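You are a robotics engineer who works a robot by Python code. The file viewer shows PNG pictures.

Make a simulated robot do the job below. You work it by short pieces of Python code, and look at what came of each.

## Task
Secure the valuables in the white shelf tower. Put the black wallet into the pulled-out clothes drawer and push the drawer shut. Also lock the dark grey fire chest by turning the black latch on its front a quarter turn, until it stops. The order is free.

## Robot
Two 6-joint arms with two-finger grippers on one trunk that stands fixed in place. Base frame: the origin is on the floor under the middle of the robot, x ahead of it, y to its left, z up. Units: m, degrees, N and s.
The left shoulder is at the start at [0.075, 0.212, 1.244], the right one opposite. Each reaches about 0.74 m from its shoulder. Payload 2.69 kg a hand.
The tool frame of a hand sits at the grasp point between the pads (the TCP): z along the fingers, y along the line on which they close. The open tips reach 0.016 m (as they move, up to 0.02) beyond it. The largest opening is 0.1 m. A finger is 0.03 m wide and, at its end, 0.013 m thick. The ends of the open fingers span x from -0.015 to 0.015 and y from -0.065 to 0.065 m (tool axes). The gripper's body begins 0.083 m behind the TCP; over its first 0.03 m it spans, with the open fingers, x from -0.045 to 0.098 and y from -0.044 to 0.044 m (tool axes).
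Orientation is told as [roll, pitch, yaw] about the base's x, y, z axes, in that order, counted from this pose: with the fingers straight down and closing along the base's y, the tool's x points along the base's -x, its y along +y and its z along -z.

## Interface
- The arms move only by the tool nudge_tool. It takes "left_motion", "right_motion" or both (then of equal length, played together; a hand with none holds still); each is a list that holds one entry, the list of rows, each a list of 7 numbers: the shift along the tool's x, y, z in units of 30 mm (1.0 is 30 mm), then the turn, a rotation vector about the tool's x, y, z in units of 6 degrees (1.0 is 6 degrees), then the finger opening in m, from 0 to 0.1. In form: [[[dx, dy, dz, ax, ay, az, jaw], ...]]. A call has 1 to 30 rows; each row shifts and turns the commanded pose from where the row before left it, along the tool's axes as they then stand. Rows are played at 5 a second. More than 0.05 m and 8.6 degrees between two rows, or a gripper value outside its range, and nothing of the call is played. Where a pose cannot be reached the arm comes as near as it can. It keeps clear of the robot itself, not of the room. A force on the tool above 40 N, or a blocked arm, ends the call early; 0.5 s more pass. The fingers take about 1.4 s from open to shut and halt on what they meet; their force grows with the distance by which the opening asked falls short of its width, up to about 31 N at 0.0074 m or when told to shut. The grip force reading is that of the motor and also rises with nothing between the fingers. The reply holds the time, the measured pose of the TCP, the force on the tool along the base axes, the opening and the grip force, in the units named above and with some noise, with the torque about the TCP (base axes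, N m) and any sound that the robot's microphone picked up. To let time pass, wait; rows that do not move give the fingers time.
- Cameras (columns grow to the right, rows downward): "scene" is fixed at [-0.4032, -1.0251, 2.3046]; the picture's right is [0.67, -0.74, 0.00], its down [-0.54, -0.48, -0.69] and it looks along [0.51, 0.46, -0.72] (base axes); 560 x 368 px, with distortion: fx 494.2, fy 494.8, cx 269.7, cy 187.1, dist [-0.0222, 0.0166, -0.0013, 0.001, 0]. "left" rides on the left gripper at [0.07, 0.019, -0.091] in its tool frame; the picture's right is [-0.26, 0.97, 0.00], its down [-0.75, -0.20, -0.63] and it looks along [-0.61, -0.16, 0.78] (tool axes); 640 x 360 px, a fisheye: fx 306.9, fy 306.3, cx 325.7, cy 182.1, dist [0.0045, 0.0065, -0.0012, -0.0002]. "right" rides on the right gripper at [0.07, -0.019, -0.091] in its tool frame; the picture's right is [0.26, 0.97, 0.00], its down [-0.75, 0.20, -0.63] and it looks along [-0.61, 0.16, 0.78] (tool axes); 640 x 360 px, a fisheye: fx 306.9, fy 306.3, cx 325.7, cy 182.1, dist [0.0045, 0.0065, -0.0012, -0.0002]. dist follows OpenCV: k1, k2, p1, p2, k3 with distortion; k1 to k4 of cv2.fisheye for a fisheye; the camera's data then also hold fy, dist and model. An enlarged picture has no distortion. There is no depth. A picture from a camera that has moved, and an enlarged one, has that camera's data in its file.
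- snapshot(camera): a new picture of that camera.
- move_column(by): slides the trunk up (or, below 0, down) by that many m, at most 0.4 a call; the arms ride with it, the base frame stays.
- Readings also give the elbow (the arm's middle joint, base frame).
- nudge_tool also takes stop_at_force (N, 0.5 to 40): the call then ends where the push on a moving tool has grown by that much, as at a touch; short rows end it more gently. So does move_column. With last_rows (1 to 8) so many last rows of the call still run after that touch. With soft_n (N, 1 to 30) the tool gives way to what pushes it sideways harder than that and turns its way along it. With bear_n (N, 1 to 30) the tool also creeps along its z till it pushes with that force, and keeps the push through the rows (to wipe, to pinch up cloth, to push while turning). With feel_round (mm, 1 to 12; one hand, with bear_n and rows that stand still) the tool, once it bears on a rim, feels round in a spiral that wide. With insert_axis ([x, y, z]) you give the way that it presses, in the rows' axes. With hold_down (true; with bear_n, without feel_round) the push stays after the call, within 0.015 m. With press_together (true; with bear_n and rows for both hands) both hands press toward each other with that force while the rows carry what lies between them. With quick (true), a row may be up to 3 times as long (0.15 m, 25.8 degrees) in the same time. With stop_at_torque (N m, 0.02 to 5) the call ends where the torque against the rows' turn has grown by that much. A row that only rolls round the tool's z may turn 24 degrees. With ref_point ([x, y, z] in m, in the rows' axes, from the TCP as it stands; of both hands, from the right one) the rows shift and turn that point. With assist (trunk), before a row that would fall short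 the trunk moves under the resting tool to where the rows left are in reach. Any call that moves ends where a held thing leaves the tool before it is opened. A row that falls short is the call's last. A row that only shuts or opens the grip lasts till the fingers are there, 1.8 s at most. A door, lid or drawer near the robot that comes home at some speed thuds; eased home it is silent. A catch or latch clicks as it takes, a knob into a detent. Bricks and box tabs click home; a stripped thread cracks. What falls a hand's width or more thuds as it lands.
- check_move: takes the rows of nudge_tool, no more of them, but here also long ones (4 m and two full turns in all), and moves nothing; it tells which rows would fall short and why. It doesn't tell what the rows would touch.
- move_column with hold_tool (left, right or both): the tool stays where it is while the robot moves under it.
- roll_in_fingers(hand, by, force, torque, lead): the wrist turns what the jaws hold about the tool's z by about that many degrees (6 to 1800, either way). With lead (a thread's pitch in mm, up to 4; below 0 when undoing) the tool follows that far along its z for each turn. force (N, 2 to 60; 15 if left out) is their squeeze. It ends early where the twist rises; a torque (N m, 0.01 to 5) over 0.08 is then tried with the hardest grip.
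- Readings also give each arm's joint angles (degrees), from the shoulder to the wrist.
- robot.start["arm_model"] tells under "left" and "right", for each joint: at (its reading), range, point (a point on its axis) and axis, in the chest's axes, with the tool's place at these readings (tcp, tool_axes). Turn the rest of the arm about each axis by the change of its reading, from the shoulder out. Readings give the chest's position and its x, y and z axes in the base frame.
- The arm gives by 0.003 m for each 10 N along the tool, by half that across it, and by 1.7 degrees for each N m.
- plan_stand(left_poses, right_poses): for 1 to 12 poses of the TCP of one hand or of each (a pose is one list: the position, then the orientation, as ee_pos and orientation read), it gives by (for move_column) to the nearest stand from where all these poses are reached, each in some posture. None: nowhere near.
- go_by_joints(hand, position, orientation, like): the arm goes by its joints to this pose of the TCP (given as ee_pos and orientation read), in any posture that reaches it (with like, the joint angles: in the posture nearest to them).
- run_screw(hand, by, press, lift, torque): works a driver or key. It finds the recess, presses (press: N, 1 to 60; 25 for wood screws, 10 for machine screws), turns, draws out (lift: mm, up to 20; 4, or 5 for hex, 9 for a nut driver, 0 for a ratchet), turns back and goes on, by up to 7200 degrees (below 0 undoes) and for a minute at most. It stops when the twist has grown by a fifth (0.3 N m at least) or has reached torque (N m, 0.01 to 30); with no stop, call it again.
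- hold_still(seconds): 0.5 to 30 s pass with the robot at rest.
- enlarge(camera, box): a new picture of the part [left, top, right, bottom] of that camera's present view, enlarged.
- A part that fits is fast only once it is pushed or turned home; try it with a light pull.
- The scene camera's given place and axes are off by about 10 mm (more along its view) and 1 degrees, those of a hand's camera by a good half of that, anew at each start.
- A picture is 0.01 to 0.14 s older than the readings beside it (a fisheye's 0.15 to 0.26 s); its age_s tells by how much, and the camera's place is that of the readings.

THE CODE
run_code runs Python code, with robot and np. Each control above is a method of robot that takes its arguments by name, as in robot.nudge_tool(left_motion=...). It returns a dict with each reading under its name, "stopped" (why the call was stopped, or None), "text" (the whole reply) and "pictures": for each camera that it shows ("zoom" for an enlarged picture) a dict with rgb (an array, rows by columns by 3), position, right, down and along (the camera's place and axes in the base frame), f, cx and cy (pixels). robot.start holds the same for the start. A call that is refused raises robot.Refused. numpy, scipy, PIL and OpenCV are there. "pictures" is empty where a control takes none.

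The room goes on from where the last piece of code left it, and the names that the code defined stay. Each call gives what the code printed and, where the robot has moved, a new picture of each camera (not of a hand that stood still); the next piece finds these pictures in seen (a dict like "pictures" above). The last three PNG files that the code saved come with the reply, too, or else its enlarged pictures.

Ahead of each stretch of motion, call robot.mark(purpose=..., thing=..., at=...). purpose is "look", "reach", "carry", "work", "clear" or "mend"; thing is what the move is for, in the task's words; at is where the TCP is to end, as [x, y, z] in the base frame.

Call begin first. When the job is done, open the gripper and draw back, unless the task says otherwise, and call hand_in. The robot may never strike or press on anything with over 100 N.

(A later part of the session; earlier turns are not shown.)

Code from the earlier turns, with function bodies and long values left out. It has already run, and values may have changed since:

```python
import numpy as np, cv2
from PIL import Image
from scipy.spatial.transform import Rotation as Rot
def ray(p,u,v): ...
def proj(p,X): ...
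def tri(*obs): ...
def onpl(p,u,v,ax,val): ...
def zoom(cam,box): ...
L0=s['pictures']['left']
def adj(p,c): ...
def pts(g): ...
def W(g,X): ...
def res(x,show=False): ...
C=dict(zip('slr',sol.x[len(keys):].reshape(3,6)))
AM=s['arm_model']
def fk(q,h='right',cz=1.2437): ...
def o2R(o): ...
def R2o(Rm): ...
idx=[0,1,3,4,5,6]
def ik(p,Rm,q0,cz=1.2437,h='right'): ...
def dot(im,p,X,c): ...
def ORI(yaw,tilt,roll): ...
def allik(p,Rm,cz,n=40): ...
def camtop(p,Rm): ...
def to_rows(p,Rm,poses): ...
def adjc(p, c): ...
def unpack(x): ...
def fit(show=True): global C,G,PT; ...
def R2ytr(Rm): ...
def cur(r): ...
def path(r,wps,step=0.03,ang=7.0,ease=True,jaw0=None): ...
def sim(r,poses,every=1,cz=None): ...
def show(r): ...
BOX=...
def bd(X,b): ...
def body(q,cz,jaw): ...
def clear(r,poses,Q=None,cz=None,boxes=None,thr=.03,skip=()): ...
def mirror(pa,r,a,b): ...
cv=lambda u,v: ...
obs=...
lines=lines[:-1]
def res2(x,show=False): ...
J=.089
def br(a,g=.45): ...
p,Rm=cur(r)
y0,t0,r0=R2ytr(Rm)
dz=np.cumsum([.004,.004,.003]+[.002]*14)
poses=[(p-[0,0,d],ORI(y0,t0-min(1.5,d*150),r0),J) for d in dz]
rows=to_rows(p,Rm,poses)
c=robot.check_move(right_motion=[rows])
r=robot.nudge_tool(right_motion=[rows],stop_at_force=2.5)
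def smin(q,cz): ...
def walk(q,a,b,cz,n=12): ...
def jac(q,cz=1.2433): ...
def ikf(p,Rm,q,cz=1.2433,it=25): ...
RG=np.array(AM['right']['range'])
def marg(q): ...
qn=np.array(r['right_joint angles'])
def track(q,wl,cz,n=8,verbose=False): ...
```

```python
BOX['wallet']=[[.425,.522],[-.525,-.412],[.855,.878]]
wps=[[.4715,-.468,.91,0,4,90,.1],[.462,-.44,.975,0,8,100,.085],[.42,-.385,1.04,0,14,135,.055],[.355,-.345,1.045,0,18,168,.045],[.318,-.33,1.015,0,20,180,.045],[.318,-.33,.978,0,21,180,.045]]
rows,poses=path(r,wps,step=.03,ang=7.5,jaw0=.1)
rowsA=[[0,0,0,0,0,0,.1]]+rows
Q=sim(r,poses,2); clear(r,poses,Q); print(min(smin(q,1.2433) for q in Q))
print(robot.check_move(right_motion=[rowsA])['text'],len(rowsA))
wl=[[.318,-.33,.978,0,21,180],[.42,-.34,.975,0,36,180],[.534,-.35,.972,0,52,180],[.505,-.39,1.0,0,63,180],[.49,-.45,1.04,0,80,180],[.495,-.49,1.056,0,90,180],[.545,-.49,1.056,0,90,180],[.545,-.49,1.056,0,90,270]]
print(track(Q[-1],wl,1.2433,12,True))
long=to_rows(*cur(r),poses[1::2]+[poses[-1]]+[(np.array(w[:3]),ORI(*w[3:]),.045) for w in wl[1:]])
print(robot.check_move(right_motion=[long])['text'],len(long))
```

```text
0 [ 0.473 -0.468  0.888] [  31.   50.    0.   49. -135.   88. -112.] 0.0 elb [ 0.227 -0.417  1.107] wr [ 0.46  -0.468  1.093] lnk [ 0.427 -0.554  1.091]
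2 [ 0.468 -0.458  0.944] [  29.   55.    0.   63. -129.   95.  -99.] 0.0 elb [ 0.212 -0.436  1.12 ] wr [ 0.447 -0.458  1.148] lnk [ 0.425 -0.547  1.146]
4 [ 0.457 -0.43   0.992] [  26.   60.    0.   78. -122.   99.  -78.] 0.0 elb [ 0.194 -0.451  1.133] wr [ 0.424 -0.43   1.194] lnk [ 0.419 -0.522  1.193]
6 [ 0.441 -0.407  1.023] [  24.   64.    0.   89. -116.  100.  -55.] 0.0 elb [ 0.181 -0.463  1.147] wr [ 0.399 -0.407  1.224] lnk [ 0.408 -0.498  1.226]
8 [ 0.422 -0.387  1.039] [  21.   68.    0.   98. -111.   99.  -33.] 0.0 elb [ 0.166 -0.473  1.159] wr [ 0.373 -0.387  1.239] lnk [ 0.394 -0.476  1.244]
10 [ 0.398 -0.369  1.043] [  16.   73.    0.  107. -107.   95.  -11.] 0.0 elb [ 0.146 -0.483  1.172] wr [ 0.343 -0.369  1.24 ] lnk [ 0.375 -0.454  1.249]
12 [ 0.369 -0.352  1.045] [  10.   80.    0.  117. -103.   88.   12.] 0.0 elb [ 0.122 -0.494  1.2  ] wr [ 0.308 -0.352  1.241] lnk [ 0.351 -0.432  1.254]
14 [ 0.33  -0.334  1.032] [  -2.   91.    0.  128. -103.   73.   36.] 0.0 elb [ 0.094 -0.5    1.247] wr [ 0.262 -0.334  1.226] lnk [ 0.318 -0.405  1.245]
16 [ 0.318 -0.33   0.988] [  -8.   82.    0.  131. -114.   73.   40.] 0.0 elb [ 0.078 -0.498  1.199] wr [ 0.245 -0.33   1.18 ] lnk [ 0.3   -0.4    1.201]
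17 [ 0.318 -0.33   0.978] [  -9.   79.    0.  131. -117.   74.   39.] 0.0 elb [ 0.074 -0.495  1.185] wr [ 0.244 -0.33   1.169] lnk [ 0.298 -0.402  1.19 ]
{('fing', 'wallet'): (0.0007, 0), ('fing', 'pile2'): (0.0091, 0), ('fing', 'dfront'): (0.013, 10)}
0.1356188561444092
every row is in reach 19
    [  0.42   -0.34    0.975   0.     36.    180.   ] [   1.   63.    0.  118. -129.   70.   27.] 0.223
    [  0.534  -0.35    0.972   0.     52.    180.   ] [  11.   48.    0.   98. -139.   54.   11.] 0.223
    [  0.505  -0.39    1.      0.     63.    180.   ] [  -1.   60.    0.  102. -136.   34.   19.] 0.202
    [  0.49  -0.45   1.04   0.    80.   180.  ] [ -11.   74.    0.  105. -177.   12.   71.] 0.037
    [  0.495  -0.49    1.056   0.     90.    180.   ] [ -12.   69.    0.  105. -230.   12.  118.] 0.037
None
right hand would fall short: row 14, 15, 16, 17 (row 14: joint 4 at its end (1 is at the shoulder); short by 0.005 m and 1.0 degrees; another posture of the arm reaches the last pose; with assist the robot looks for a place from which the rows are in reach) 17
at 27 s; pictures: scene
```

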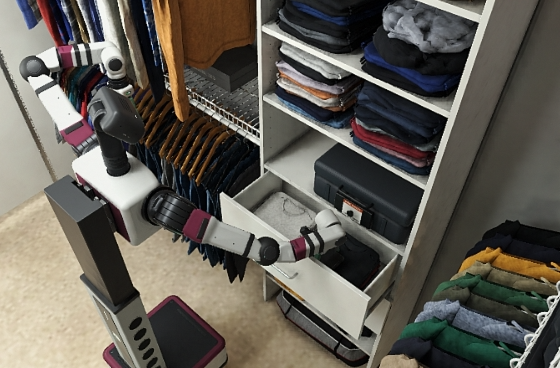

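```python
qs=Q[-1]; best=[]
for ye in (-.35,-.42):
  qe,_,_=track(qs,[[.318,-.33,.978,0,21,180],[.42,(-.33+ye)/2,.975,0,36,180],[.534,ye,.972,0,50,180]],1.2433,6)
  for y1 in (-.45,-.48):
    for t1 in (58,68):
      for yaw in (0,-8,-15):
        for z1 in (1.0,1.03):
          wl=[[.534,ye,.972,0,50,180],[.505,y1,z1,yaw,t1,180],[.50,-.49,1.05,yaw/2,83,180],[.515,-.49,1.056,0,90,180],[.545,-.49,1.056,0,90,180]]
          o=track(qe,wl,1.2433,8)
          if o and o[2]>0: best.append((round(o[1],3),ye,y1,t1,yaw,z1,o[0].round(0).tolist(),round(o[2])))
for b in sorted(best,reverse=True)[:14]: print(b)
for cz in (1.2,1.2433,1.28,1.32,1.37):
    q,e=ikf(np.array([.545,-.49,1.056]),ORI(0,90,180),[2,45,0,81,-11,6,-124],cz,60); print(cz,q.round(0),round(e,4),round(smin(q,cz),3))
```

```text
1.2 [   2.   52.    0.   85.  -20.    3. -108.] 0.0 0.074
1.2433 [   2.   45.    0.   81.  -11.    6. -124.] 0.0 0.088
1.28 [   3.   41.    0.   76.   -7.   11. -132.] 0.0 0.129
1.32 [   5.   37.    0.   67.   -6.   18. -138.] 0.0 0.188
1.37 [  10.   32.    0.   51.   -5.   29. -143.] 0.0001 0.224
at 27 s; pictures: none, as the robot has not moved
```

```python
best=[]
for ye in (-.35,-.44):
  qe,_,_=track(qs,[[.318,-.33,.978,0,21,180],[.42,(-.33+ye)/2,.975,0,36,180],[.534,ye,.972,0,52,180]],1.2433,6)
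  for y1 in (-.44,-.48):
    for t1 in (68,78):
      for yaw in (0,8,16):
        for z1 in (1.0,1.025):
          wl=[[.534,ye,.972,0,52,180],[.51,y1,z1,yaw,t1,180],[.505,-.49,1.05,yaw*.6,88,180],[.52,-.49,1.056,0,90,180],[.545,-.49,1.056,0,90,180]]
          o=track(qe,wl,1.2433,8)
          if o: best.append((round(float(o[1]),3),ye,y1,t1,yaw,z1,o[0].round(0).tolist(),round(o[2])))
for b in sorted(best,reverse=True)[:14]: print(b)
```

```text
at 27 s; pictures: none, as the robot has not moved
```

```python
qk,_=ikf(np.array([.505,-.49,1.056]),ORI(0,90,180),[2,45,0,81,-11,6,-124]); print(qk.round(1),_,smin(qk,1.2433),np.linalg.det(jac(qk)))
for ye in(-.35,-.46):
    qe,_,_=track(qs,[[.318,-.33,.978,0,21,180],[.42,(-.33+ye)/2,.975,0,36,180],[.534,ye,.972,0,52,180]],1.2433,6); print(qe.round(0))
    for t in np.linspace(0,1,11):
        q=qe+(qk-qe)*t; p,Rm,P,A=fk(q); print(round(t,1),p.round(3),np.round(R2ytr(Rm),0),round(smin(q,1.2433),3),round(np.linalg.det(jac(q)),2))
for x in (.48,.50,.52,.545):
    print(x,[(q.round(0).tolist(),round(float(np.linalg.det(jac(q))),2)) for q in allik([x,-.49,1.056],ORI(0,90,200),1.2433,25)])
```

```text
[  -7.1   48.     0.    93.8    6.2    1.8 -138.1] 0.13904408655157366 0.00936056514607838 -0.031678075964911775
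[  11.   48.    0.   98. -139.   54.   11.]
0.0 [ 0.534 -0.35   0.972] [ -0.  52. 180.] 0.33 1.78
0.1 [ 0.526 -0.314  0.984] [ 14.  55. 183.] 0.286 1.61
0.2 [ 0.519 -0.289  1.006] [ 24.  61. 185.] 0.254 1.47
0.3 [ 0.514 -0.279  1.034] [ 30.  68. 184.] 0.236 1.37
0.4 [ 0.511 -0.282  1.062] [ 32.  76. 183.] 0.23 1.3
0.5 [ 0.512 -0.3    1.087] [ 30.  84. 182.] 0.23 1.21
0.6 [ 0.514 -0.328  1.102] [ 27.  90. 181.] 0.231 1.08
0.7 [ 0.516 -0.365  1.107] [ 21.  93. 180.] 0.224 0.89
0.8 [ 0.516 -0.406  1.098] [ 14.  94. 181.] 0.188 0.63
0.9 [ 0.513 -0.446  1.075] [  7.  92. 181.] 0.099 0.31
1.0 [ 0.506 -0.48   1.041] [  2.  87. 180.] 0.009 -0.03
[   9.   58.    0.   76. -111.   40.  -15.]
0.0 [ 0.534 -0.46   0.972] [ -0.  52. 180.] 0.233 1.58
0.1 [ 0.537 -0.432  0.992] [  8.  58. 182.] 0.218 1.48
0.2 [ 0.538 -0.412  1.014] [ 14.  64. 182.] 0.209 1.38
0.3 [ 0.538 -0.402  1.037] [ 16.  71. 181.] 0.206 1.29
0.4 [ 0.536 -0.401  1.057] [ 17.  77. 181.] 0.205 1.19
0.5 [ 0.533 -0.407  1.073] [ 16.  82. 180.] 0.205 1.07
0.6 [ 0.529 -0.42   1.083] [ 14.  87. 179.] 0.201 0.91
0.7 [ 0.524 -0.436  1.084] [ 11.  89. 179.] 0.184 0.71
0.8 [ 0.519 -0.453  1.078] [  8.  90. 180.] 0.141 0.48
0.9 [ 0.513 -0.468  1.063] [  4.  89. 180.] 0.071 0.23
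1.0 [ 0.506 -0.48   1.041] [  2.  87. 180.] 0.009 -0.03
0.48 [([-13.0, 71.0, 0.0, 86.0, -138.0, -16.0, 49.0], -0.81), ([-16.0, 71.0, 0.0, 108.0, 124.0, 16.0, 145.0], 0.61)]
0.5 [([-8.0, 69.0, 0.0, 85.0, -148.0, -12.0, 57.0], -0.69), ([-11.0, 69.0, 0.0, 104.0, 132.0, 11.0, 136.0], 0.55)]
0.52 [([-3.0, 67.0, 0.0, 85.0, -161.0, -8.0, 69.0], -0.5), ([-5.0, 67.0, 0.0, 99.0, 143.0, 7.0, 124.0], 0.42)]
0.545 [([2.0, 45.0, 0.0, 81.0, -11.0, 6.0, -104.0], 0.35), ([1.0, 46.0, 0.0, 90.0, 23.0, -2.0, -137.0], -0.31)]
at 27 s; pictures: none, as the robot has not moved
```

```python
for cz in (1.30,1.33,1.36):
    for x in (.49,.52,.545):
        q,e=ikf(np.array([x,-.49,1.056]),ORI(0,90,180),[8,33,0,60,-5,25,-140],cz,60); print(cz,x,q.round(0),round(e,4),round(smin(q,cz),3))
Zs=zoom('scene',[70,0,230,140]); Image.fromarray(Zs['rgb']).resize((1120,738)).save('a.png')
Zt=zoom('left',[300,230,640,360]); Image.fromarray(Zt['rgb']).save('b.png')
Image.fromarray(robot.snapshot(camera='left')['pictures']['left']['rgb']).resize((1280,720)).save('c.png')
```

```text
1.3 0.49 [  -9.   44.    0.   94.   40.    5. -175.] 0.0222 0.02
1.3 0.52 [  -1.   40.    0.   80.    3.   12. -143.] 0.0001 0.108
1.3 0.545 [   4.   39.    0.   72.   -6.   15. -135.] 0.0 0.158
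1.33 0.49 [  -6.   38.    0.   80.    8.   16. -150.] 0.0 0.13
1.33 0.52 [   0.   37.    0.   72.   -0.   18. -143.] 0.0 0.174
1.33 0.545 [   6.   36.    0.   64.   -6.   20. -139.] 0.0 0.202
1.36 0.49 [  -4.   35.    0.   70.    3.   23. -148.] 0.0 0.201
1.36 0.52 [   3.   34.    0.   62.   -2.   25. -144.] 0.0 0.22
1.36 0.545 [   9.   33.    0.   55.   -5.   27. -142.] 0.0 0.229
at 27 s; pictures: a.png, b.png, c.png
```

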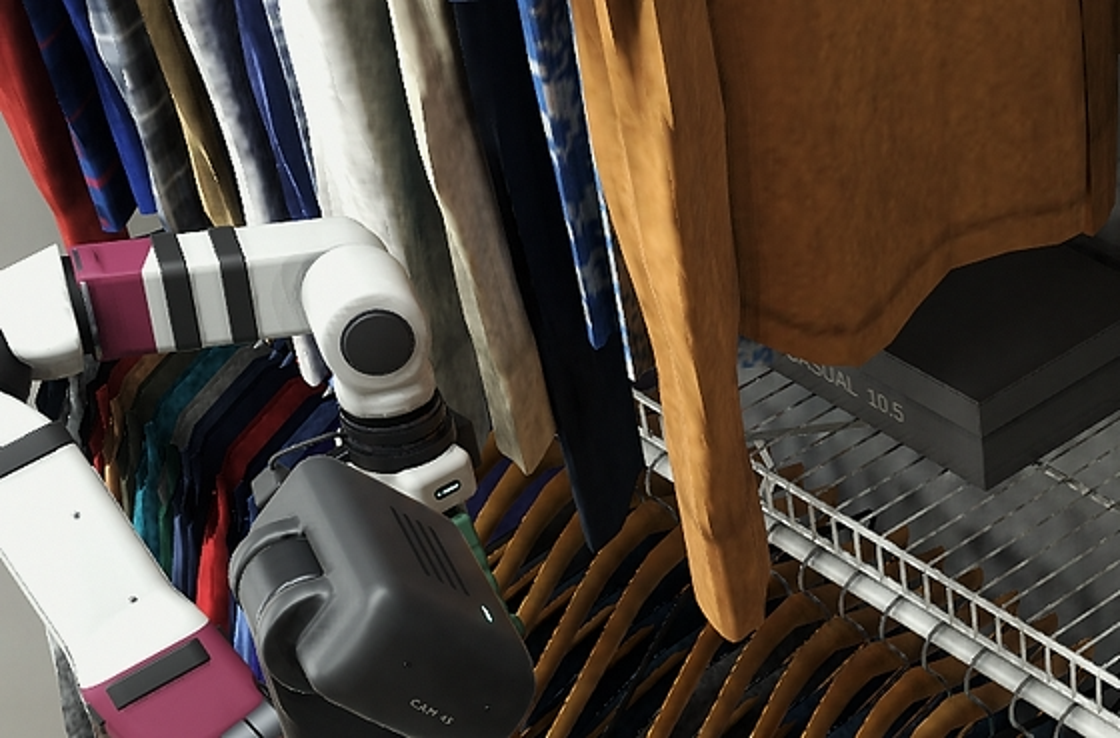

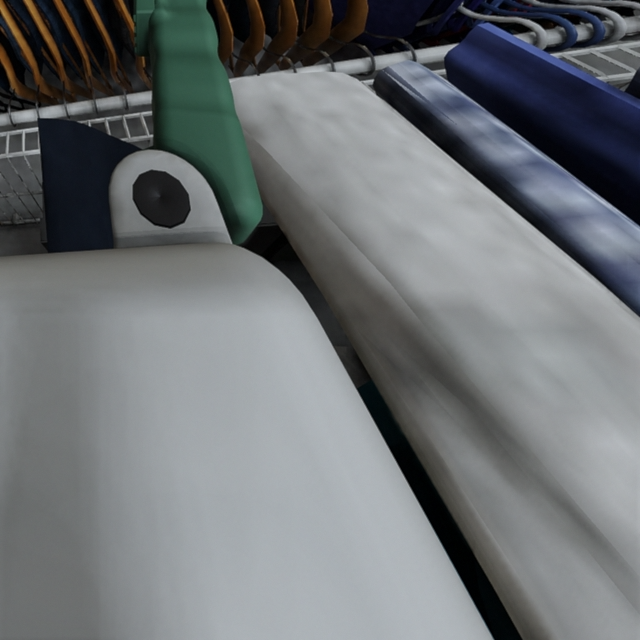

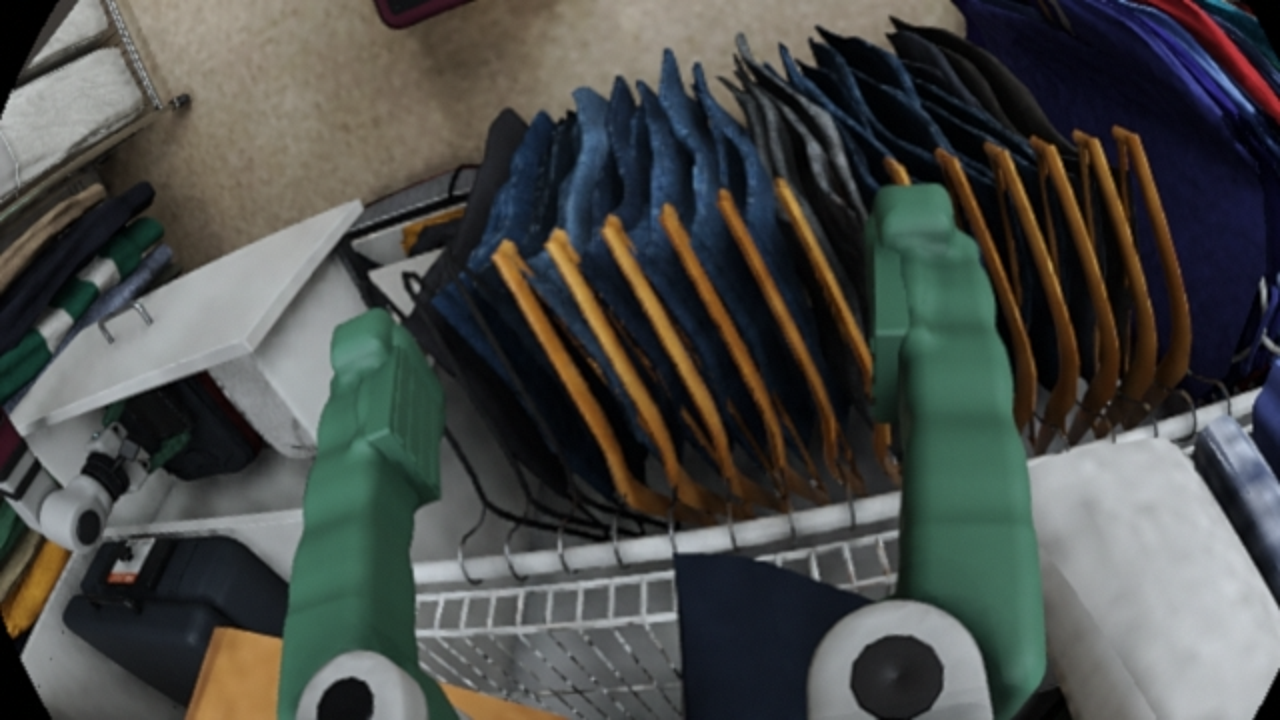

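```python
Zsa=adjc(Zs,C['s']); La=adjc(L0,C['l'])
a=tri((Zsa,593/2,553/2),(La,675/2,553/2)); print('navy',a)
b=tri((Zsa,527/2,473/2),(La,1030/2,460/2)); print('beige',b, tri((Zsa,497/2,445/2),(La,1160/2,438/2)))
print('navy edge',[onpl(Zsa,u/2,v/2,1,a[0][1]) for u,v in((540,350),(490,160),(455,20))])
print('beige edge',[onpl(Zsa,u/2,v/2,1,b[0][1]+.01) for u,v in((470,300),(440,200),(405,80),(390,5))])
print('white edge',[onpl(Zsa,u/2,v/2,1,.45) for u,v in((325,190),(300,80),(282,5))])
tcp,Rm,P,A=fk(r['left_joint angles'],'left'); print('left wrist',P[5].round(3),(P[5]+.092*A[5]).round(3))
```

```text
navy (array([0.3801, 0.2665, 1.2148]), [0.0015, 0.0015])
beige (array([0.441 , 0.4328, 1.1668]), [0.0044, 0.0044]) (array([0.4786, 0.5357, 1.1395]), [0.0087, 0.0087])
navy edge [array([0.3733, 0.2665, 1.3808]), array([0.3671, 0.2665, 1.5157]), array([0.3642, 0.2665, 1.6046])]
beige edge [array([0.4336, 0.4428, 1.3171]), array([0.4287, 0.4428, 1.3964]), array([0.4238, 0.4428, 1.4847]), array([0.4258, 0.4428, 1.5348])]
white edge [array([0.3519, 0.45  , 1.4332]), array([0.355 , 0.45  , 1.5085]), array([0.3564, 0.45  , 1.5574])]
left wrist [0.271 0.287 1.443] [0.307 0.372 1.443]
at 27 s; pictures: none, as the robot has not moved
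```

```python
cz2=1.2433+.11
fake=dict(r); fake['right_ee_pos']=list(np.array(r['right_ee_pos'])+[0,0,.11]); fake['chest position']=[0,0,cz2]
wpsB=[[.445,-.455,1.03,0,9,112,.075],[.40,-.425,1.048,0,15,145,.05],[.35,-.40,1.046,0,20,172,.045],[.318,-.39,1.015,0,23,180,.045],[.32,-.39,.978,0,24,180,.045]]
rows,poses=path(fake,wpsB,step=.03,ang=7.8,jaw0=.1)
Q=sim(fake,poses,2); clear(fake,poses,Q); print(min(smin(q,cz2) for q in Q),len(rows))
best=[]
for ye,te in ((-.39,50),(-.39,58),(-.42,56)):
  qe,m0,_=track(Q[-1],[[.32,-.39,.978,0,24,180],[.42,(-.39+ye)/2,.975,0,38,180],[.534,ye,.972,0,te,180]],cz2,6); print(qe.round(0),m0)
  for y1 in (-.43,-.46):
    for t1 in (66,76):
      for yaw in (0,6,12):
          wl=[[.534,ye,.972,0,te,180],[.505,y1,1.015,yaw,t1,180],[.50,-.485,1.05,yaw*.4,87,180],[.51,-.49,1.056,0,90,180],[.545,-.49,1.056,0,90,180]]
          o=track(qe,wl,cz2,8)
          if o: best.append((round(float(o[1]),3),ye,te,y1,t1,yaw,o[0].round(0).tolist(),round(o[2])))
for b in sorted(best,reverse=True)[:14]: print(b)
```

```text
0 [ 0.469 -0.467  0.994] [  29.   50.    0.   51. -134.   87. -107.] 0.0 elb [ 0.219 -0.419  1.212] wr [ 0.453 -0.466  1.198] lnk [ 0.421 -0.552  1.196]
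2 [ 0.451 -0.458  1.025] [  21.   55.    0.   67. -126.   89.  -85.] 0.0 elb [ 0.185 -0.441  1.215] wr [ 0.422 -0.458  1.228] lnk [ 0.402 -0.548  1.225]
4 [ 0.433 -0.448  1.038] [  15.   59.    0.   77. -121.   87.  -65.] 0.0 elb [ 0.157 -0.455  1.22 ] wr [ 0.395 -0.448  1.239] lnk [ 0.384 -0.539  1.237]
6 [ 0.414 -0.434  1.046] [   9.   63.    0.   87. -117.   84.  -44.] 0.0 elb [ 0.131 -0.466  1.229] wr [ 0.366 -0.434  1.246] lnk [ 0.366 -0.526  1.246]
8 [ 0.391 -0.42   1.048] [   2.   67.    0.   96. -115.   78.  -23.] 0.0 elb [ 0.104 -0.476  1.241] wr [ 0.335 -0.42   1.245] lnk [ 0.344 -0.512  1.248]
10 [ 0.367 -0.407  1.047] [  -6.   71.    0.  104. -113.   71.   -3.] 0.0 elb [ 0.078 -0.485  1.258] wr [ 0.302 -0.407  1.242] lnk [ 0.321 -0.497  1.248]
12 [ 0.328 -0.393  1.032] [ -18.   76.    0.  113. -117.   59.   18.] 0.0 elb [ 0.043 -0.491  1.282] wr [ 0.251 -0.393  1.222] lnk [ 0.281 -0.479  1.234]
14 [ 0.319 -0.39   0.988] [ -21.   65.    0.  111. -125.   56.   15.] 0.0 elb [ 0.021 -0.473  1.237] wr [ 0.236 -0.39   1.175] lnk [ 0.258 -0.479  1.185]
15 [ 0.32  -0.39   0.978] [ -20.   63.    0.  109. -126.   56.   13.] 0.0 elb [ 0.019 -0.467  1.226] wr [ 0.236 -0.39   1.165] lnk [ 0.256 -0.48   1.174]
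{('fing', 'knob'): (0.0201, 0), ('fing', 'dfront'): (0.0133, 15)}
0.2947161397208634 16
[   9.   39.    0.   72. -129.   35.  -16.] 0.20414708484911456
[   6.   36.    0.   69. -119.   23.  -28.] 0.12470009371424308
[   7.   39.    0.   63. -109.   24.  -37.] 0.13652079487288285
(0.16, -0.39, 50, -0.46, 66, 12, [8.0, 34.0, 0.0, 57.0, -5.0, 25.0, -142.0], 27)
(0.156, -0.39, 50, -0.43, 66, 12, [8.0, 34.0, 0.0, 57.0, -5.0, 25.0, -142.0], 27)
(0.145, -0.39, 50, -0.46, 66, 6, [8.0, 34.0, 0.0, 57.0, -5.0, 25.0, -142.0], 27)
(0.143, -0.39, 50, -0.46, 76, 12, [8.0, 34.0, 0.0, 57.0, -5.0, 25.0, -142.0], 27)
(0.138, -0.42, 56, -0.46, 66, 12, [8.0, 34.0, 0.0, 57.0, -5.0, 25.0, -142.0], 27)
(0.137, -0.39, 50, -0.43, 76, 12, [8.0, 34.0, 0.0, 57.0, -5.0, 25.0, -142.0], 27)
(0.137, -0.42, 56, -0.43, 66, 12, [8.0, 34.0, 0.0, 57.0, -5.0, 25.0, -142.0], 27)
(0.136, -0.39, 50, -0.43, 66, 6, [8.0, 34.0, 0.0, 57.0, -5.0, 25.0, -142.0], 27)
(0.135, -0.42, 56, -0.46, 66, 6, [8.0, 34.0, 0.0, 57.0, -5.0, 25.0, -142.0], 27)
(0.132, -0.42, 56, -0.43, 66, 6, [8.0, 34.0, 0.0, 57.0, -5.0, 25.0, -142.0], 27)
(0.132, -0.42, 56, -0.46, 76, 12, [8.0, 34.0, 0.0, 57.0, -5.0, 25.0, -142.0], 27)
(0.131, -0.42, 56, -0.43, 76, 12, [8.0, 34.0, 0.0, 57.0, -5.0, 25.0, -142.0], 27)
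(0.129, -0.39, 50, -0.46, 76, 6, [8.0, 34.0, 0.0, 57.0, -5.0, 25.0, -142.0], 27)
(0.127, -0.42, 56, -0.46, 76, 6, [8.0, 34.0, 0.0, 57.0, -5.0, 25.0, -142.0], 27)
at 27 s; pictures: none, as the robot has not moved
```

```python
robot.mark(purpose='clear',thing='black wallet',at=[.4735,-.468,.984])
r=robot.nudge_tool(right_motion=[[[0,0,0,0,0,0,.1]]]); show(r)
if r['right_width']>.097:
    r=robot.move_column(by=.11); show(r); print(r['left_wrist_force'],r['left_ee_pos'])
```

```text
{'stopped': None, 't': 27.7, 'right_ee_pos': [0.4738, -0.4675, 0.8737], 'right_orientation': [3.4, -0.3, -89.7], 'right_wrist_force': [0.0, 0.6, 0.2], 'right_mean force': [0.04, 0.23, -0.27], 'right_moment': [-0.01, 0.0, 0.02], 'right_width': 0.1001, 'right_finger_force': 0.1, 'right_joint angles': [31.2, 48.5, 0.0, 46.1, -136.3, 85.7, -112.8], 'right_elbow': [0.231, -0.4119, 1.1031], 'chest position': [0.0003, -0.0001, 1.2433]}
["right joints allow a turn about the tool's z of: [280.0, -60.0]"]
{'stopped': None, 't': 29.6, 'right_ee_pos': [0.4742, -0.468, 0.9824], 'right_orientation': [3.3, -0.3, -89.7], 'right_wrist_force': [0.0, 0.7, 0.2], 'right_moment': [0.02, -0.02, -0.01], 'right_width': 0.1001, 'right_finger_force': 0.0, 'right_joint angles': [31.3, 48.4, 0.0, 45.9, -136.4, 85.6, -112.9], 'right_elbow': [0.2289, -0.411, 1.2142], 'chest position': [0.0002, 0.0002, 1.3532]}
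[]
[-0.5, 0.0, -0.8] [0.271, 0.2867, 1.3464]
at 30 s; pictures: scene, right, left
```

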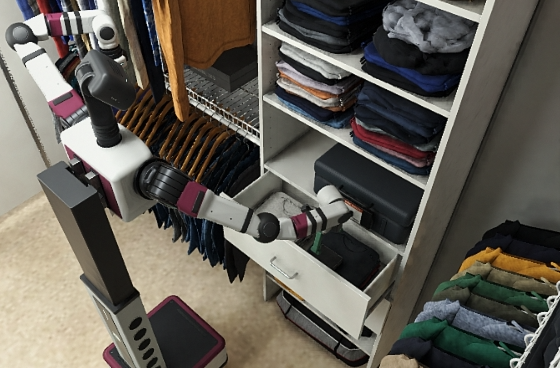

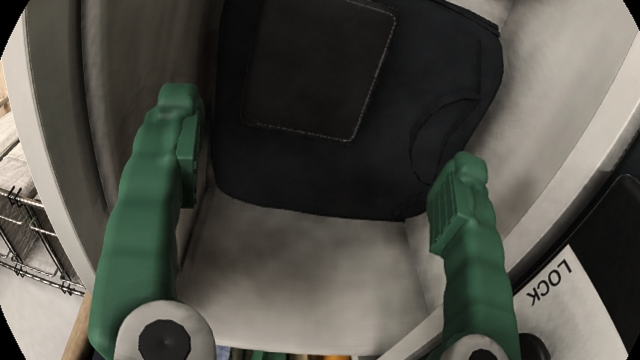

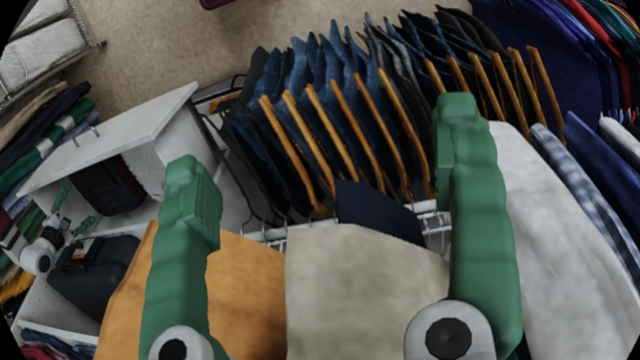

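```python
rd6=r; R6=seen['right']; Yb=zoom('right',[480,220,620,360]); Image.fromarray(br(Yb['rgb'],.7)).save('a.png')
rows,poses=path(r,wpsB,step=.03,ang=7.8,jaw0=.1)
Q=sim(r,poses,100); clear(r,poses,Q)
c=robot.check_move(right_motion=[rows]); print(c['text'])
if 'every row' in c['text']:
    robot.mark(purpose='reach',thing='clothes drawer',at=[.32,-.39,.978])
    r=robot.nudge_tool(right_motion=[rows]); show(r); rd7=r
```

```text
0 [ 0.47  -0.466  0.992] [  29.   50.    0.   51. -134.   87. -107.] 0.0 elb [ 0.22  -0.418  1.211] wr [ 0.454 -0.465  1.197] lnk [ 0.422 -0.552  1.195]
15 [ 0.32  -0.39   0.978] [ -20.   63.    0.  109. -126.   56.   13.] 0.0 elb [ 0.019 -0.467  1.226] wr [ 0.236 -0.39   1.165] lnk [ 0.256 -0.48   1.174]
{('fing', 'knob'): (0.0194, 0), ('fing', 'dfront'): (0.0133, 15)}
every row is in reach
{'stopped': None, 't': 33.3, 'right_ee_pos': [0.3204, -0.3885, 0.9791], 'right_orientation': [-0.2, 23.8, 179.7], 'right_wrist_force': [-0.2, -0.1, 0.0], 'right_moment': [-0.02, 0.0, 0.01], 'right_width': 0.0449, 'right_finger_force': 0.1, 'right_joint angles': [-20.1, 63.0, 0.0, 109.7, -126.1, 57.0, 14.1], 'right_elbow': [0.0228, -0.4687, 1.227], 'chest position': [-0.0003, 0.0002, 1.3532]}
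["right joints allow a turn about the tool's z of: [150.0, -180.0]"]
at 33 s; pictures: scene, right, a.png
```

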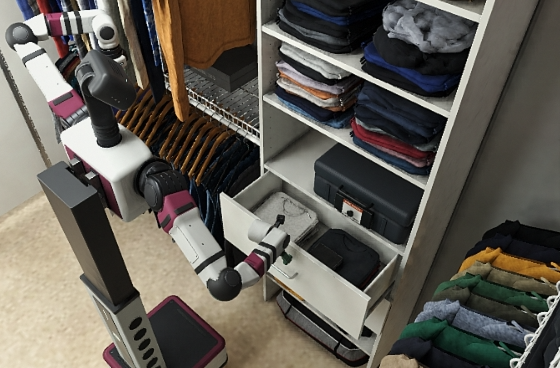

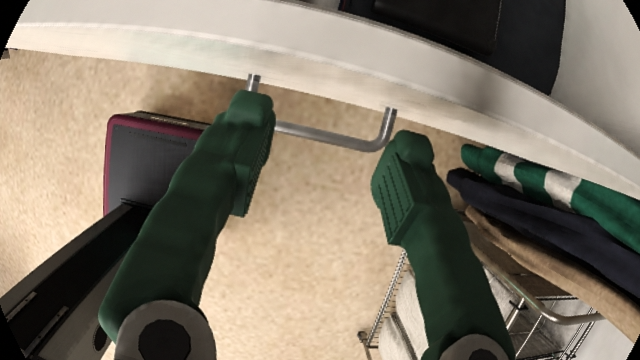

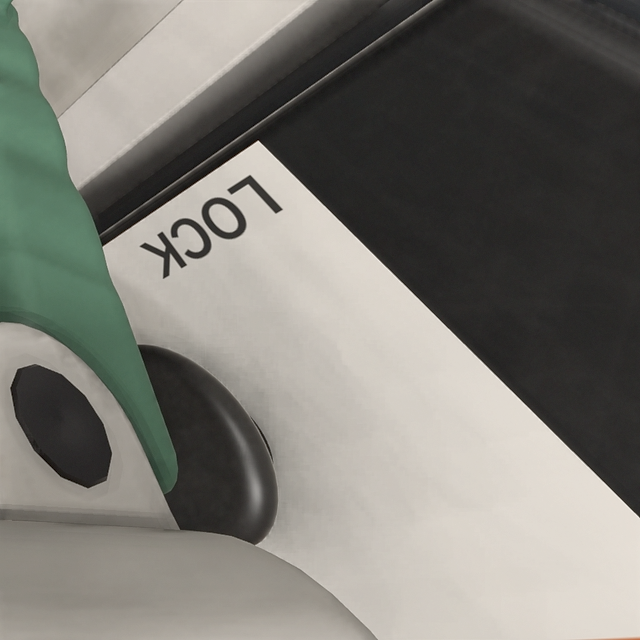

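```python
p,Rm=cur(r)
xs_=[.326,.332,.339,.349,.363,.381,.401,.421,.441,.461,.479,.494,.505,.513,.517]
poses=[]
for x in xs_:
    f=np.clip((x-.335)/(.505-.335),0,1); t=24+26*f
    poses.append((np.array([x,-.3895,.979-.008*f]),ORI(0,t,180),.045))
rows=to_rows(p,Rm,poses); Q=sim(r,poses,100); clear(r,poses,Q,skip=('dfront','wallet','pile','pile2'))
c=robot.check_move(right_motion=[rows]); print(c['text'])
if 'every row' in c['text']:
    robot.mark(purpose='work',thing='clothes drawer',at=[.535,-.39,.971])
    r=robot.nudge_tool(right_motion=[rows]); show(r); rd8=r
```

```text
0 [ 0.326 -0.39   0.979] [ -19.   62.    0.  109. -126.   58.   13.] 0.0 elb [ 0.024 -0.466  1.222] wr [ 0.242 -0.389  1.166] lnk [ 0.261 -0.479  1.175]
14 [ 0.517 -0.39   0.971] [   5.   40.    0.   76. -130.   35.  -13.] 0.0 elb [ 0.124 -0.397  1.137] wr [ 0.36  -0.389  1.103] lnk [ 0.346 -0.479  1.087]
{}
every row is in reach
{'stopped': None, 't': 36.6, 'right_ee_pos': [0.5165, -0.3903, 0.9718], 'right_orientation': [-0.5, 49.9, 179.7], 'right_wrist_force': [-2.6, -1.1, -0.9], 'right_moment': [-0.03, 0.02, -0.03], 'right_width': 0.0449, 'right_finger_force': 1.1, 'right_joint angles': [5.4, 40.3, 0.0, 75.4, -128.4, 34.9, -14.0], 'right_elbow': [0.122, -0.3934, 1.1371], 'chest position': [-0.0001, -0.0, 1.3532]}
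["right joints allow a turn about the tool's z of: [180.0, -160.0]"]
at 37 s; pictures: scene, right
```

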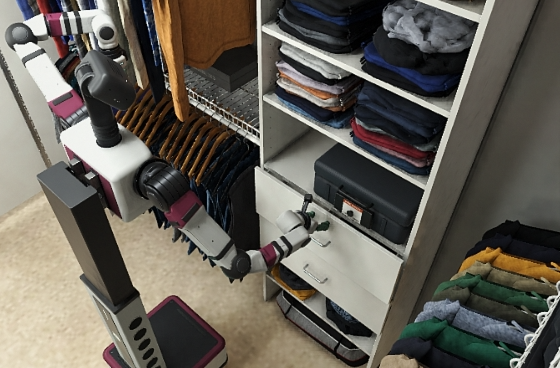

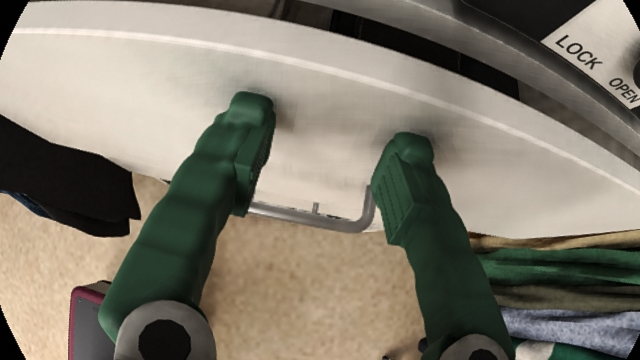

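```python
p,Rm=cur(r)
dx=np.cumsum([.004,.004,.004]+[.002]*12)
rows=to_rows(p,Rm,[(p+[d,0,0],Rm,.045) for d in dx])
r=robot.nudge_tool(right_motion=[rows],stop_at_force=8); show(r); rd9=r
Yc=zoom('right',[500,0,640,140]); Yd=zoom('scene',[330,190,420,330])
```

```text
{'stopped': "stopped in row 9 (right hand): the force on the tool changed by as much as was asked; the commanded pose now lies on the row's line, as far along as the tool got", 't': 38.9, 'right_ee_pos': [0.5331, -0.39, 0.9732], 'right_orientation': [-0.1, 50.1, 179.9], 'right_wrist_force': [-3.7, -1.0, 1.3], 'right_moment': [-0.01, 0.02, -0.09], 'right_width': 0.0444, 'right_finger_force': 0.1, 'right_joint angles': [9.0, 39.0, 0.0, 71.2, -128.5, 34.9, -16.2], 'right_elbow': [0.1437, -0.3925, 1.1375], 'chest position': [-0.0002, 0.0012, 1.3541]}
["right joints allow a turn about the tool's z of: [190.0, -150.0]", 'heard: thud', "stopped in row 9 (right hand): the force on the tool changed by as much as was asked; the commanded pose now lies on the row's line, as far along as the tool got"]
at 39 s; pictures: scene, right, 098_zoom.png, 099_zoom.png
```

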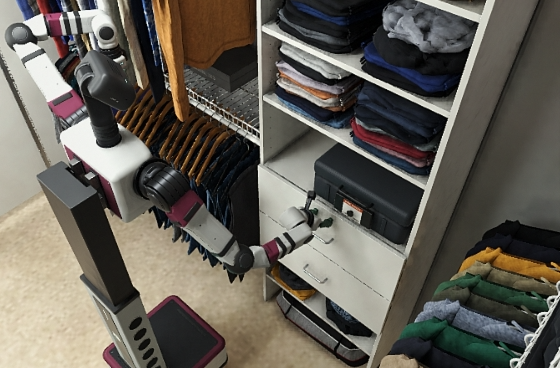

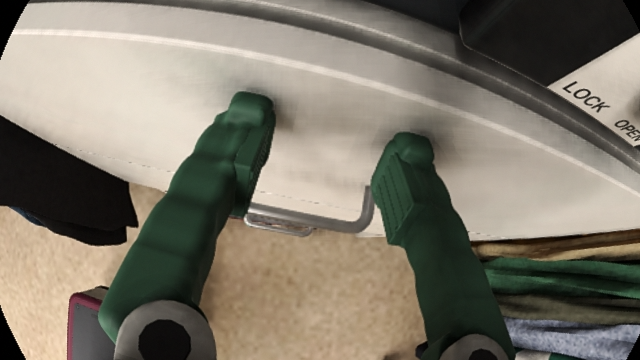

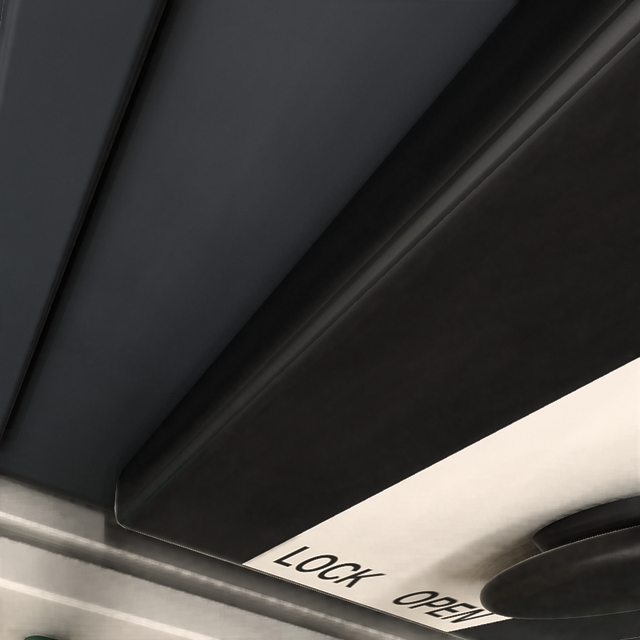

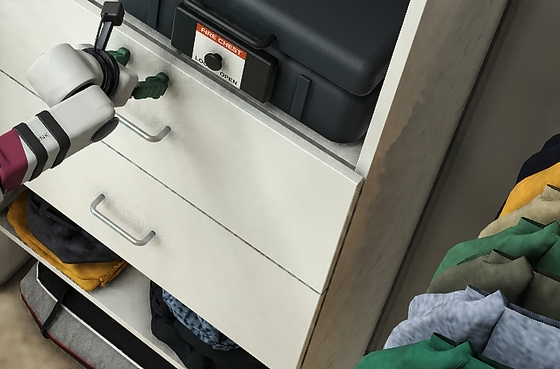

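```python
obs+=[('lBL','r',Yb,259,141),('lBL','r',Yc,243,564)]
lines+=[('lBL','lTL','r',Yb,636,514),('lBL','lTL','r',Yc,636,359)]
fit(False)
BOX['dfront']=[[.556,.572],[-.713,-.068],[.5,1.005]]; BOX['dhandle']=[[.52,.556],[-.445,-.335],[.87,.883]]
for k in ('wallet','pile','pile2','dsideL'): BOX.pop(k)
K=PT['k']
wps=[[.512,-.405,.985,5,54,180,.045],[.50,-.455,1.015,12,66,180,.045],[.497,-.482,1.045,6,84,180,.045],[.505,K[1],K[2],0,90,180,.045]]
rows,poses=path(r,wps,step=.025,ang=5,jaw0=.045)
Q=sim(r,poses,1); clear(r,poses,Q); print(min(smin(q,cz2) for q in Q),np.abs(np.diff(Q,axis=0)).max(0).round(0))
print(robot.check_move(right_motion=[rows])['text'])
```

```text
{'th': (-0.0015, 0.0023), 'xf': (0.3544, 0.0011), 'zt': (1.0046, 0.0017), 'xs': (0.5747, 0.0007), 'zs': (1.0066, 0.0013), 'zu': (1.3219, 0.0021), 'kx': (0.5546, 0.0027), 'ky': (-0.4894, 0.0019), 'kz': (1.0561, 0.0034), 'wz': (1.0231, 0.0009)}
{'s': (array([-0.0079, -0.0015,  0.0068]), array([-0.02, -0.46, -0.11])), 'l': (array([-0.0002,  0.001 , -0.0028]), array([-0.71, -0.05, -0.1 ])), 'r': (array([-0.0013,  0.0039,  0.004 ]), array([ 0.59,  0.32, -0.24]))}
{'dTR': [0.3539, -0.7106, 1.0046], 'dTRb': [0.3692, -0.7106, 1.0046], 'dBR': [0.3539, -0.7106, 0.7537], 'dBL': [0.3549, -0.0692, 0.7537], 'dTL': [0.3549, -0.0692, 1.0046], 'hR': [0.3544, -0.4391, 0.8771], 'hL': [0.3545, -0.3396, 0.8771], 'sR': [0.5742, -0.695, 1.0066], 'sL': [0.5752, -0.0828, 1.0066], 'uL': [0.5752, -0.0828, 1.3219], 'uR': [0.5742, -0.695, 1.3219], 'lTL': [0.5663, -0.4519, 1.0925], 'lTR': [0.5666, -0.5267, 1.0925], 'lBL': [0.5663, -0.4519, 1.0232], 'lBR': [0.5666, -0.5267, 1.0232], 'k': [0.5544, -0.4893, 1.0561], 'w1': [0.8164, -0.1455, 1.0231], 'w2': [0.7442, -0.1388, 1.0231], 'w3': [0.8081, -0.2466, 1.0231], 'w4': [0.7353, -0.2416, 1.0231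], 'sBL': [0.8903, -0.0833, 1.0066], 'p1': [0.6134, -0.1711, 0.8498], 'p2': [0.6114, -0.2713, 0.8557], 'p3': [0.5898, -0.3163, 0.8516], 'a': [0.0103, 0.0412, -0.0221], 'b': [0.01, 0.0491, 0.0038], 'c': [0.01, 0.0243, -0.023], 'd': [0.01, 0.0227, 0.0043], 'v1': [0.6455, -0.1567, 1.0205], 'v2': [0.6475, -0.2669, 1.0204]}
0 [ 0.524 -0.395  0.977] [   6.   40.    0.   72. -123.   33.  -21.] 0.0 elb [ 0.128 -0.397  1.14 ] wr [ 0.364 -0.4    1.105] lnk [ 0.346 -0.486  1.079]
1 [ 0.511 -0.406  0.986] [   3.   42.    0.   71. -108.   29.  -36.] 0.0 elb [ 0.111 -0.405  1.143] wr [ 0.345 -0.422  1.105] lnk [ 0.321 -0.499  1.061]
2 [ 0.506 -0.423  0.996] [  1.  43.   0.  68. -89.  27. -56.] 0.0 elb [ 0.104 -0.407  1.144] wr [ 0.334 -0.447  1.105] lnk [ 0.301 -0.505  1.04 ]
3 [ 0.502 -0.44   1.005] [  1.  43.   0.  65. -71.  28. -74.] 0.0 elb [ 0.101 -0.409  1.144] wr [ 0.325 -0.474  1.103] lnk [ 0.288 -0.506  1.025]
4 [ 0.5   -0.455  1.015] [  0.  43.   0.  62. -57.  30. -88.] 0.0 elb [ 0.099 -0.408  1.144] wr [ 0.317 -0.494  1.098] lnk [ 0.281 -0.504  1.014]
5 [ 0.499 -0.464  1.023] [ -0.  42.   0.  61. -47.  30. -99.] 0.0 elb [ 0.097 -0.405  1.141] wr [ 0.309 -0.502  1.092] lnk [ 0.277 -0.495  1.006]
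6 [ 0.498 -0.471  1.031] [  -1.   41.    0.   62.  -37.   29. -108.] 0.0 elb [ 0.094 -0.401  1.137] wr [ 0.303 -0.506  1.084] lnk [ 0.276 -0.482  0.999]
7 [ 0.497 -0.476  1.037] [  -1.   40.    0.   62.  -28.   28. -117.] 0.0 elb [ 0.092 -0.396  1.132] wr [ 0.298 -0.506  1.076] lnk [ 0.277 -0.467  0.995]
8 [ 0.497 -0.481  1.044] [  -1.   38.    0.   64.  -19.   28. -125.] 0.0 elb [ 0.09  -0.39   1.128] wr [ 0.295 -0.504  1.068] lnk [ 0.28  -0.452  0.993]
9 [ 0.499 -0.486  1.05 ] [  -1.   37.    0.   66.  -10.   26. -134.] 0.0 elb [ 0.09  -0.385  1.123] wr [ 0.295 -0.499  1.061] lnk [ 0.287 -0.435  0.996]
10 [ 0.503 -0.488  1.054] [  -1.   36.    0.   68.   -3.   23. -142.] 0.0 elb [ 0.092 -0.38   1.12 ] wr [ 0.298 -0.493  1.058] lnk [ 0.296 -0.421  1.001]
11 [ 0.505 -0.489  1.056] [  -1.   35.    0.   69.    1.   22. -146.] 0.0 elb [ 0.093 -0.378  1.118] wr [ 0.3   -0.489  1.056] lnk [ 0.3   -0.413  1.004]
{('fing', 'shelf'): (0.0277, 0), ('fing', 'dfront'): (0.0087, 0), ('fing', 'knob'): (0.0217, 5)}
0.16844847604539626 [ 3.  2.  0.  4. 18.  4. 19.]
every row is in reach
at 39 s; pictures: scene
```

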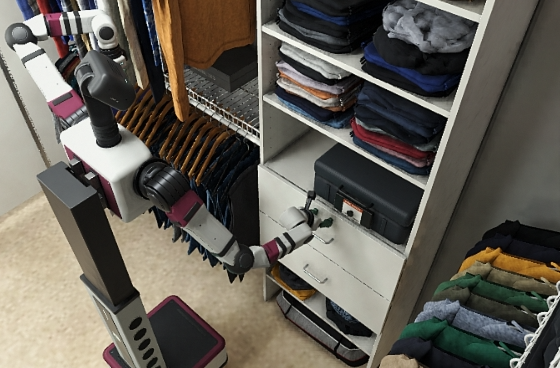

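```python
wps=[[.510,-.405,.985,5,54,186,.045],[.496,-.455,1.017,12,66,214,.045],[.495,-.482,1.046,6,84,252,.045],[.507,K[1],K[2],0,90,270,.045]]
rows,poses=path(r,wps,step=.025,ang=7.8,jaw0=.045)
Q=sim(r,poses,3); clear(r,poses,Q); print(min(smin(q,cz2) for q in Q),np.abs(np.diff(Q,axis=0)).max(0).round(0),len(rows))
c=robot.check_move(right_motion=[rows]); print(c['text'])
if 'every row' in c['text']:
    robot.mark(purpose='reach',thing='black latch of the fire chest',at=[.543,float(K[1]),float(K[2])])
    r=robot.nudge_tool(right_motion=[rows]); show(r); rd10=r
```

```text
0 [ 0.523 -0.395  0.977] [   6.   41.    0.   73. -122.   33.  -20.] 0.0 elb [ 0.127 -0.398  1.14 ] wr [ 0.363 -0.401  1.105] lnk [ 0.345 -0.487  1.079]
3 [ 0.498 -0.439  1.006] [ -0.  43.   0.  66. -72.  28. -50.] 0.0 elb [ 0.096 -0.41   1.145] wr [ 0.321 -0.473  1.104] lnk [ 0.285 -0.507  1.027]
6 [ 0.496 -0.464  1.026] [ -1.  43.   0.  62. -46.  29. -55.] 0.0 elb [ 0.092 -0.407  1.142] wr [ 0.306 -0.503  1.093] lnk [ 0.274 -0.495  1.007]
9 [ 0.495 -0.477  1.04 ] [ -2.  40.   0.  64. -26.  28. -55.] 0.0 elb [ 0.088 -0.395  1.132] wr [ 0.295 -0.505  1.075] lnk [ 0.275 -0.464  0.995]
12 [ 0.501 -0.487  1.052] [ -1.  36.   0.  67.  -7.  25. -54.] 0.0 elb [ 0.09  -0.383  1.122] wr [ 0.296 -0.496  1.06 ] lnk [ 0.291 -0.429  0.998]
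14 [ 0.507 -0.489  1.056] [ -1.  35.   0.  68.   0.  22. -55.] 0.0 elb [ 0.095 -0.377  1.118] wr [ 0.302 -0.489  1.056] lnk [ 0.302 -0.413  1.004]
{('fing', 'shelf'): (0.0295, 0), ('fing', 'dfront'): (0.0103, 0), ('fing', 'knob'): (0.0229, 14)}
0.16641881797470784 [ 4.  2.  0.  3. 18.  4. 12.] 15
every row is in reach
{'stopped': None, 't': 42.4, 'right_ee_pos': [0.5092, -0.4887, 1.0541], 'right_orientation': [-89.9, -0.4, 90.2], 'right_wrist_force': [-0.1, -0.3, 0.9], 'right_moment': [0.01, 0.02, 0.02], 'right_width': 0.0447, 'right_finger_force': 0.0, 'right_joint angles': [-0.1, 34.8, 0.0, 67.6, -0.3, 22.5, -54.5], 'right_elbow': [0.0982, -0.3781, 1.1174], 'chest position': [0.0001, -0.0007, 1.353]}
["right joints allow a turn about the tool's z of: [220.0, -110.0]"]
at 42 s; pictures: scene, right
```

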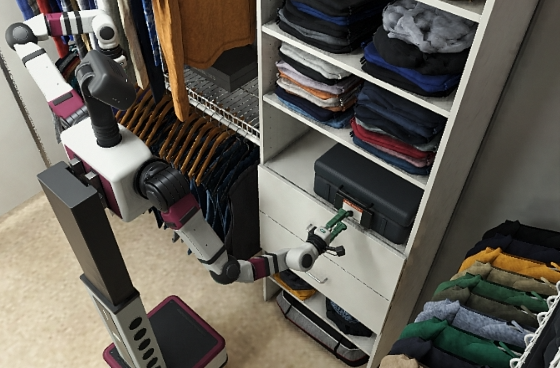

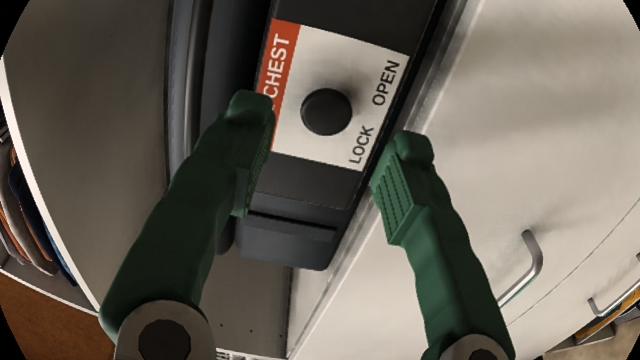

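```python
Ye=zoom('right',[250,10,420,180]); Image.fromarray(br(Ye['rgb'],.6)).resize((1280,1280),Image.BICUBIC).save('a.png')
Yf=zoom('right',[292,78,362,148]); Image.fromarray(br(Yf['rgb'],.45)).save('b.png')
```

```text
at 42 s; pictures: a.png, b.png
```

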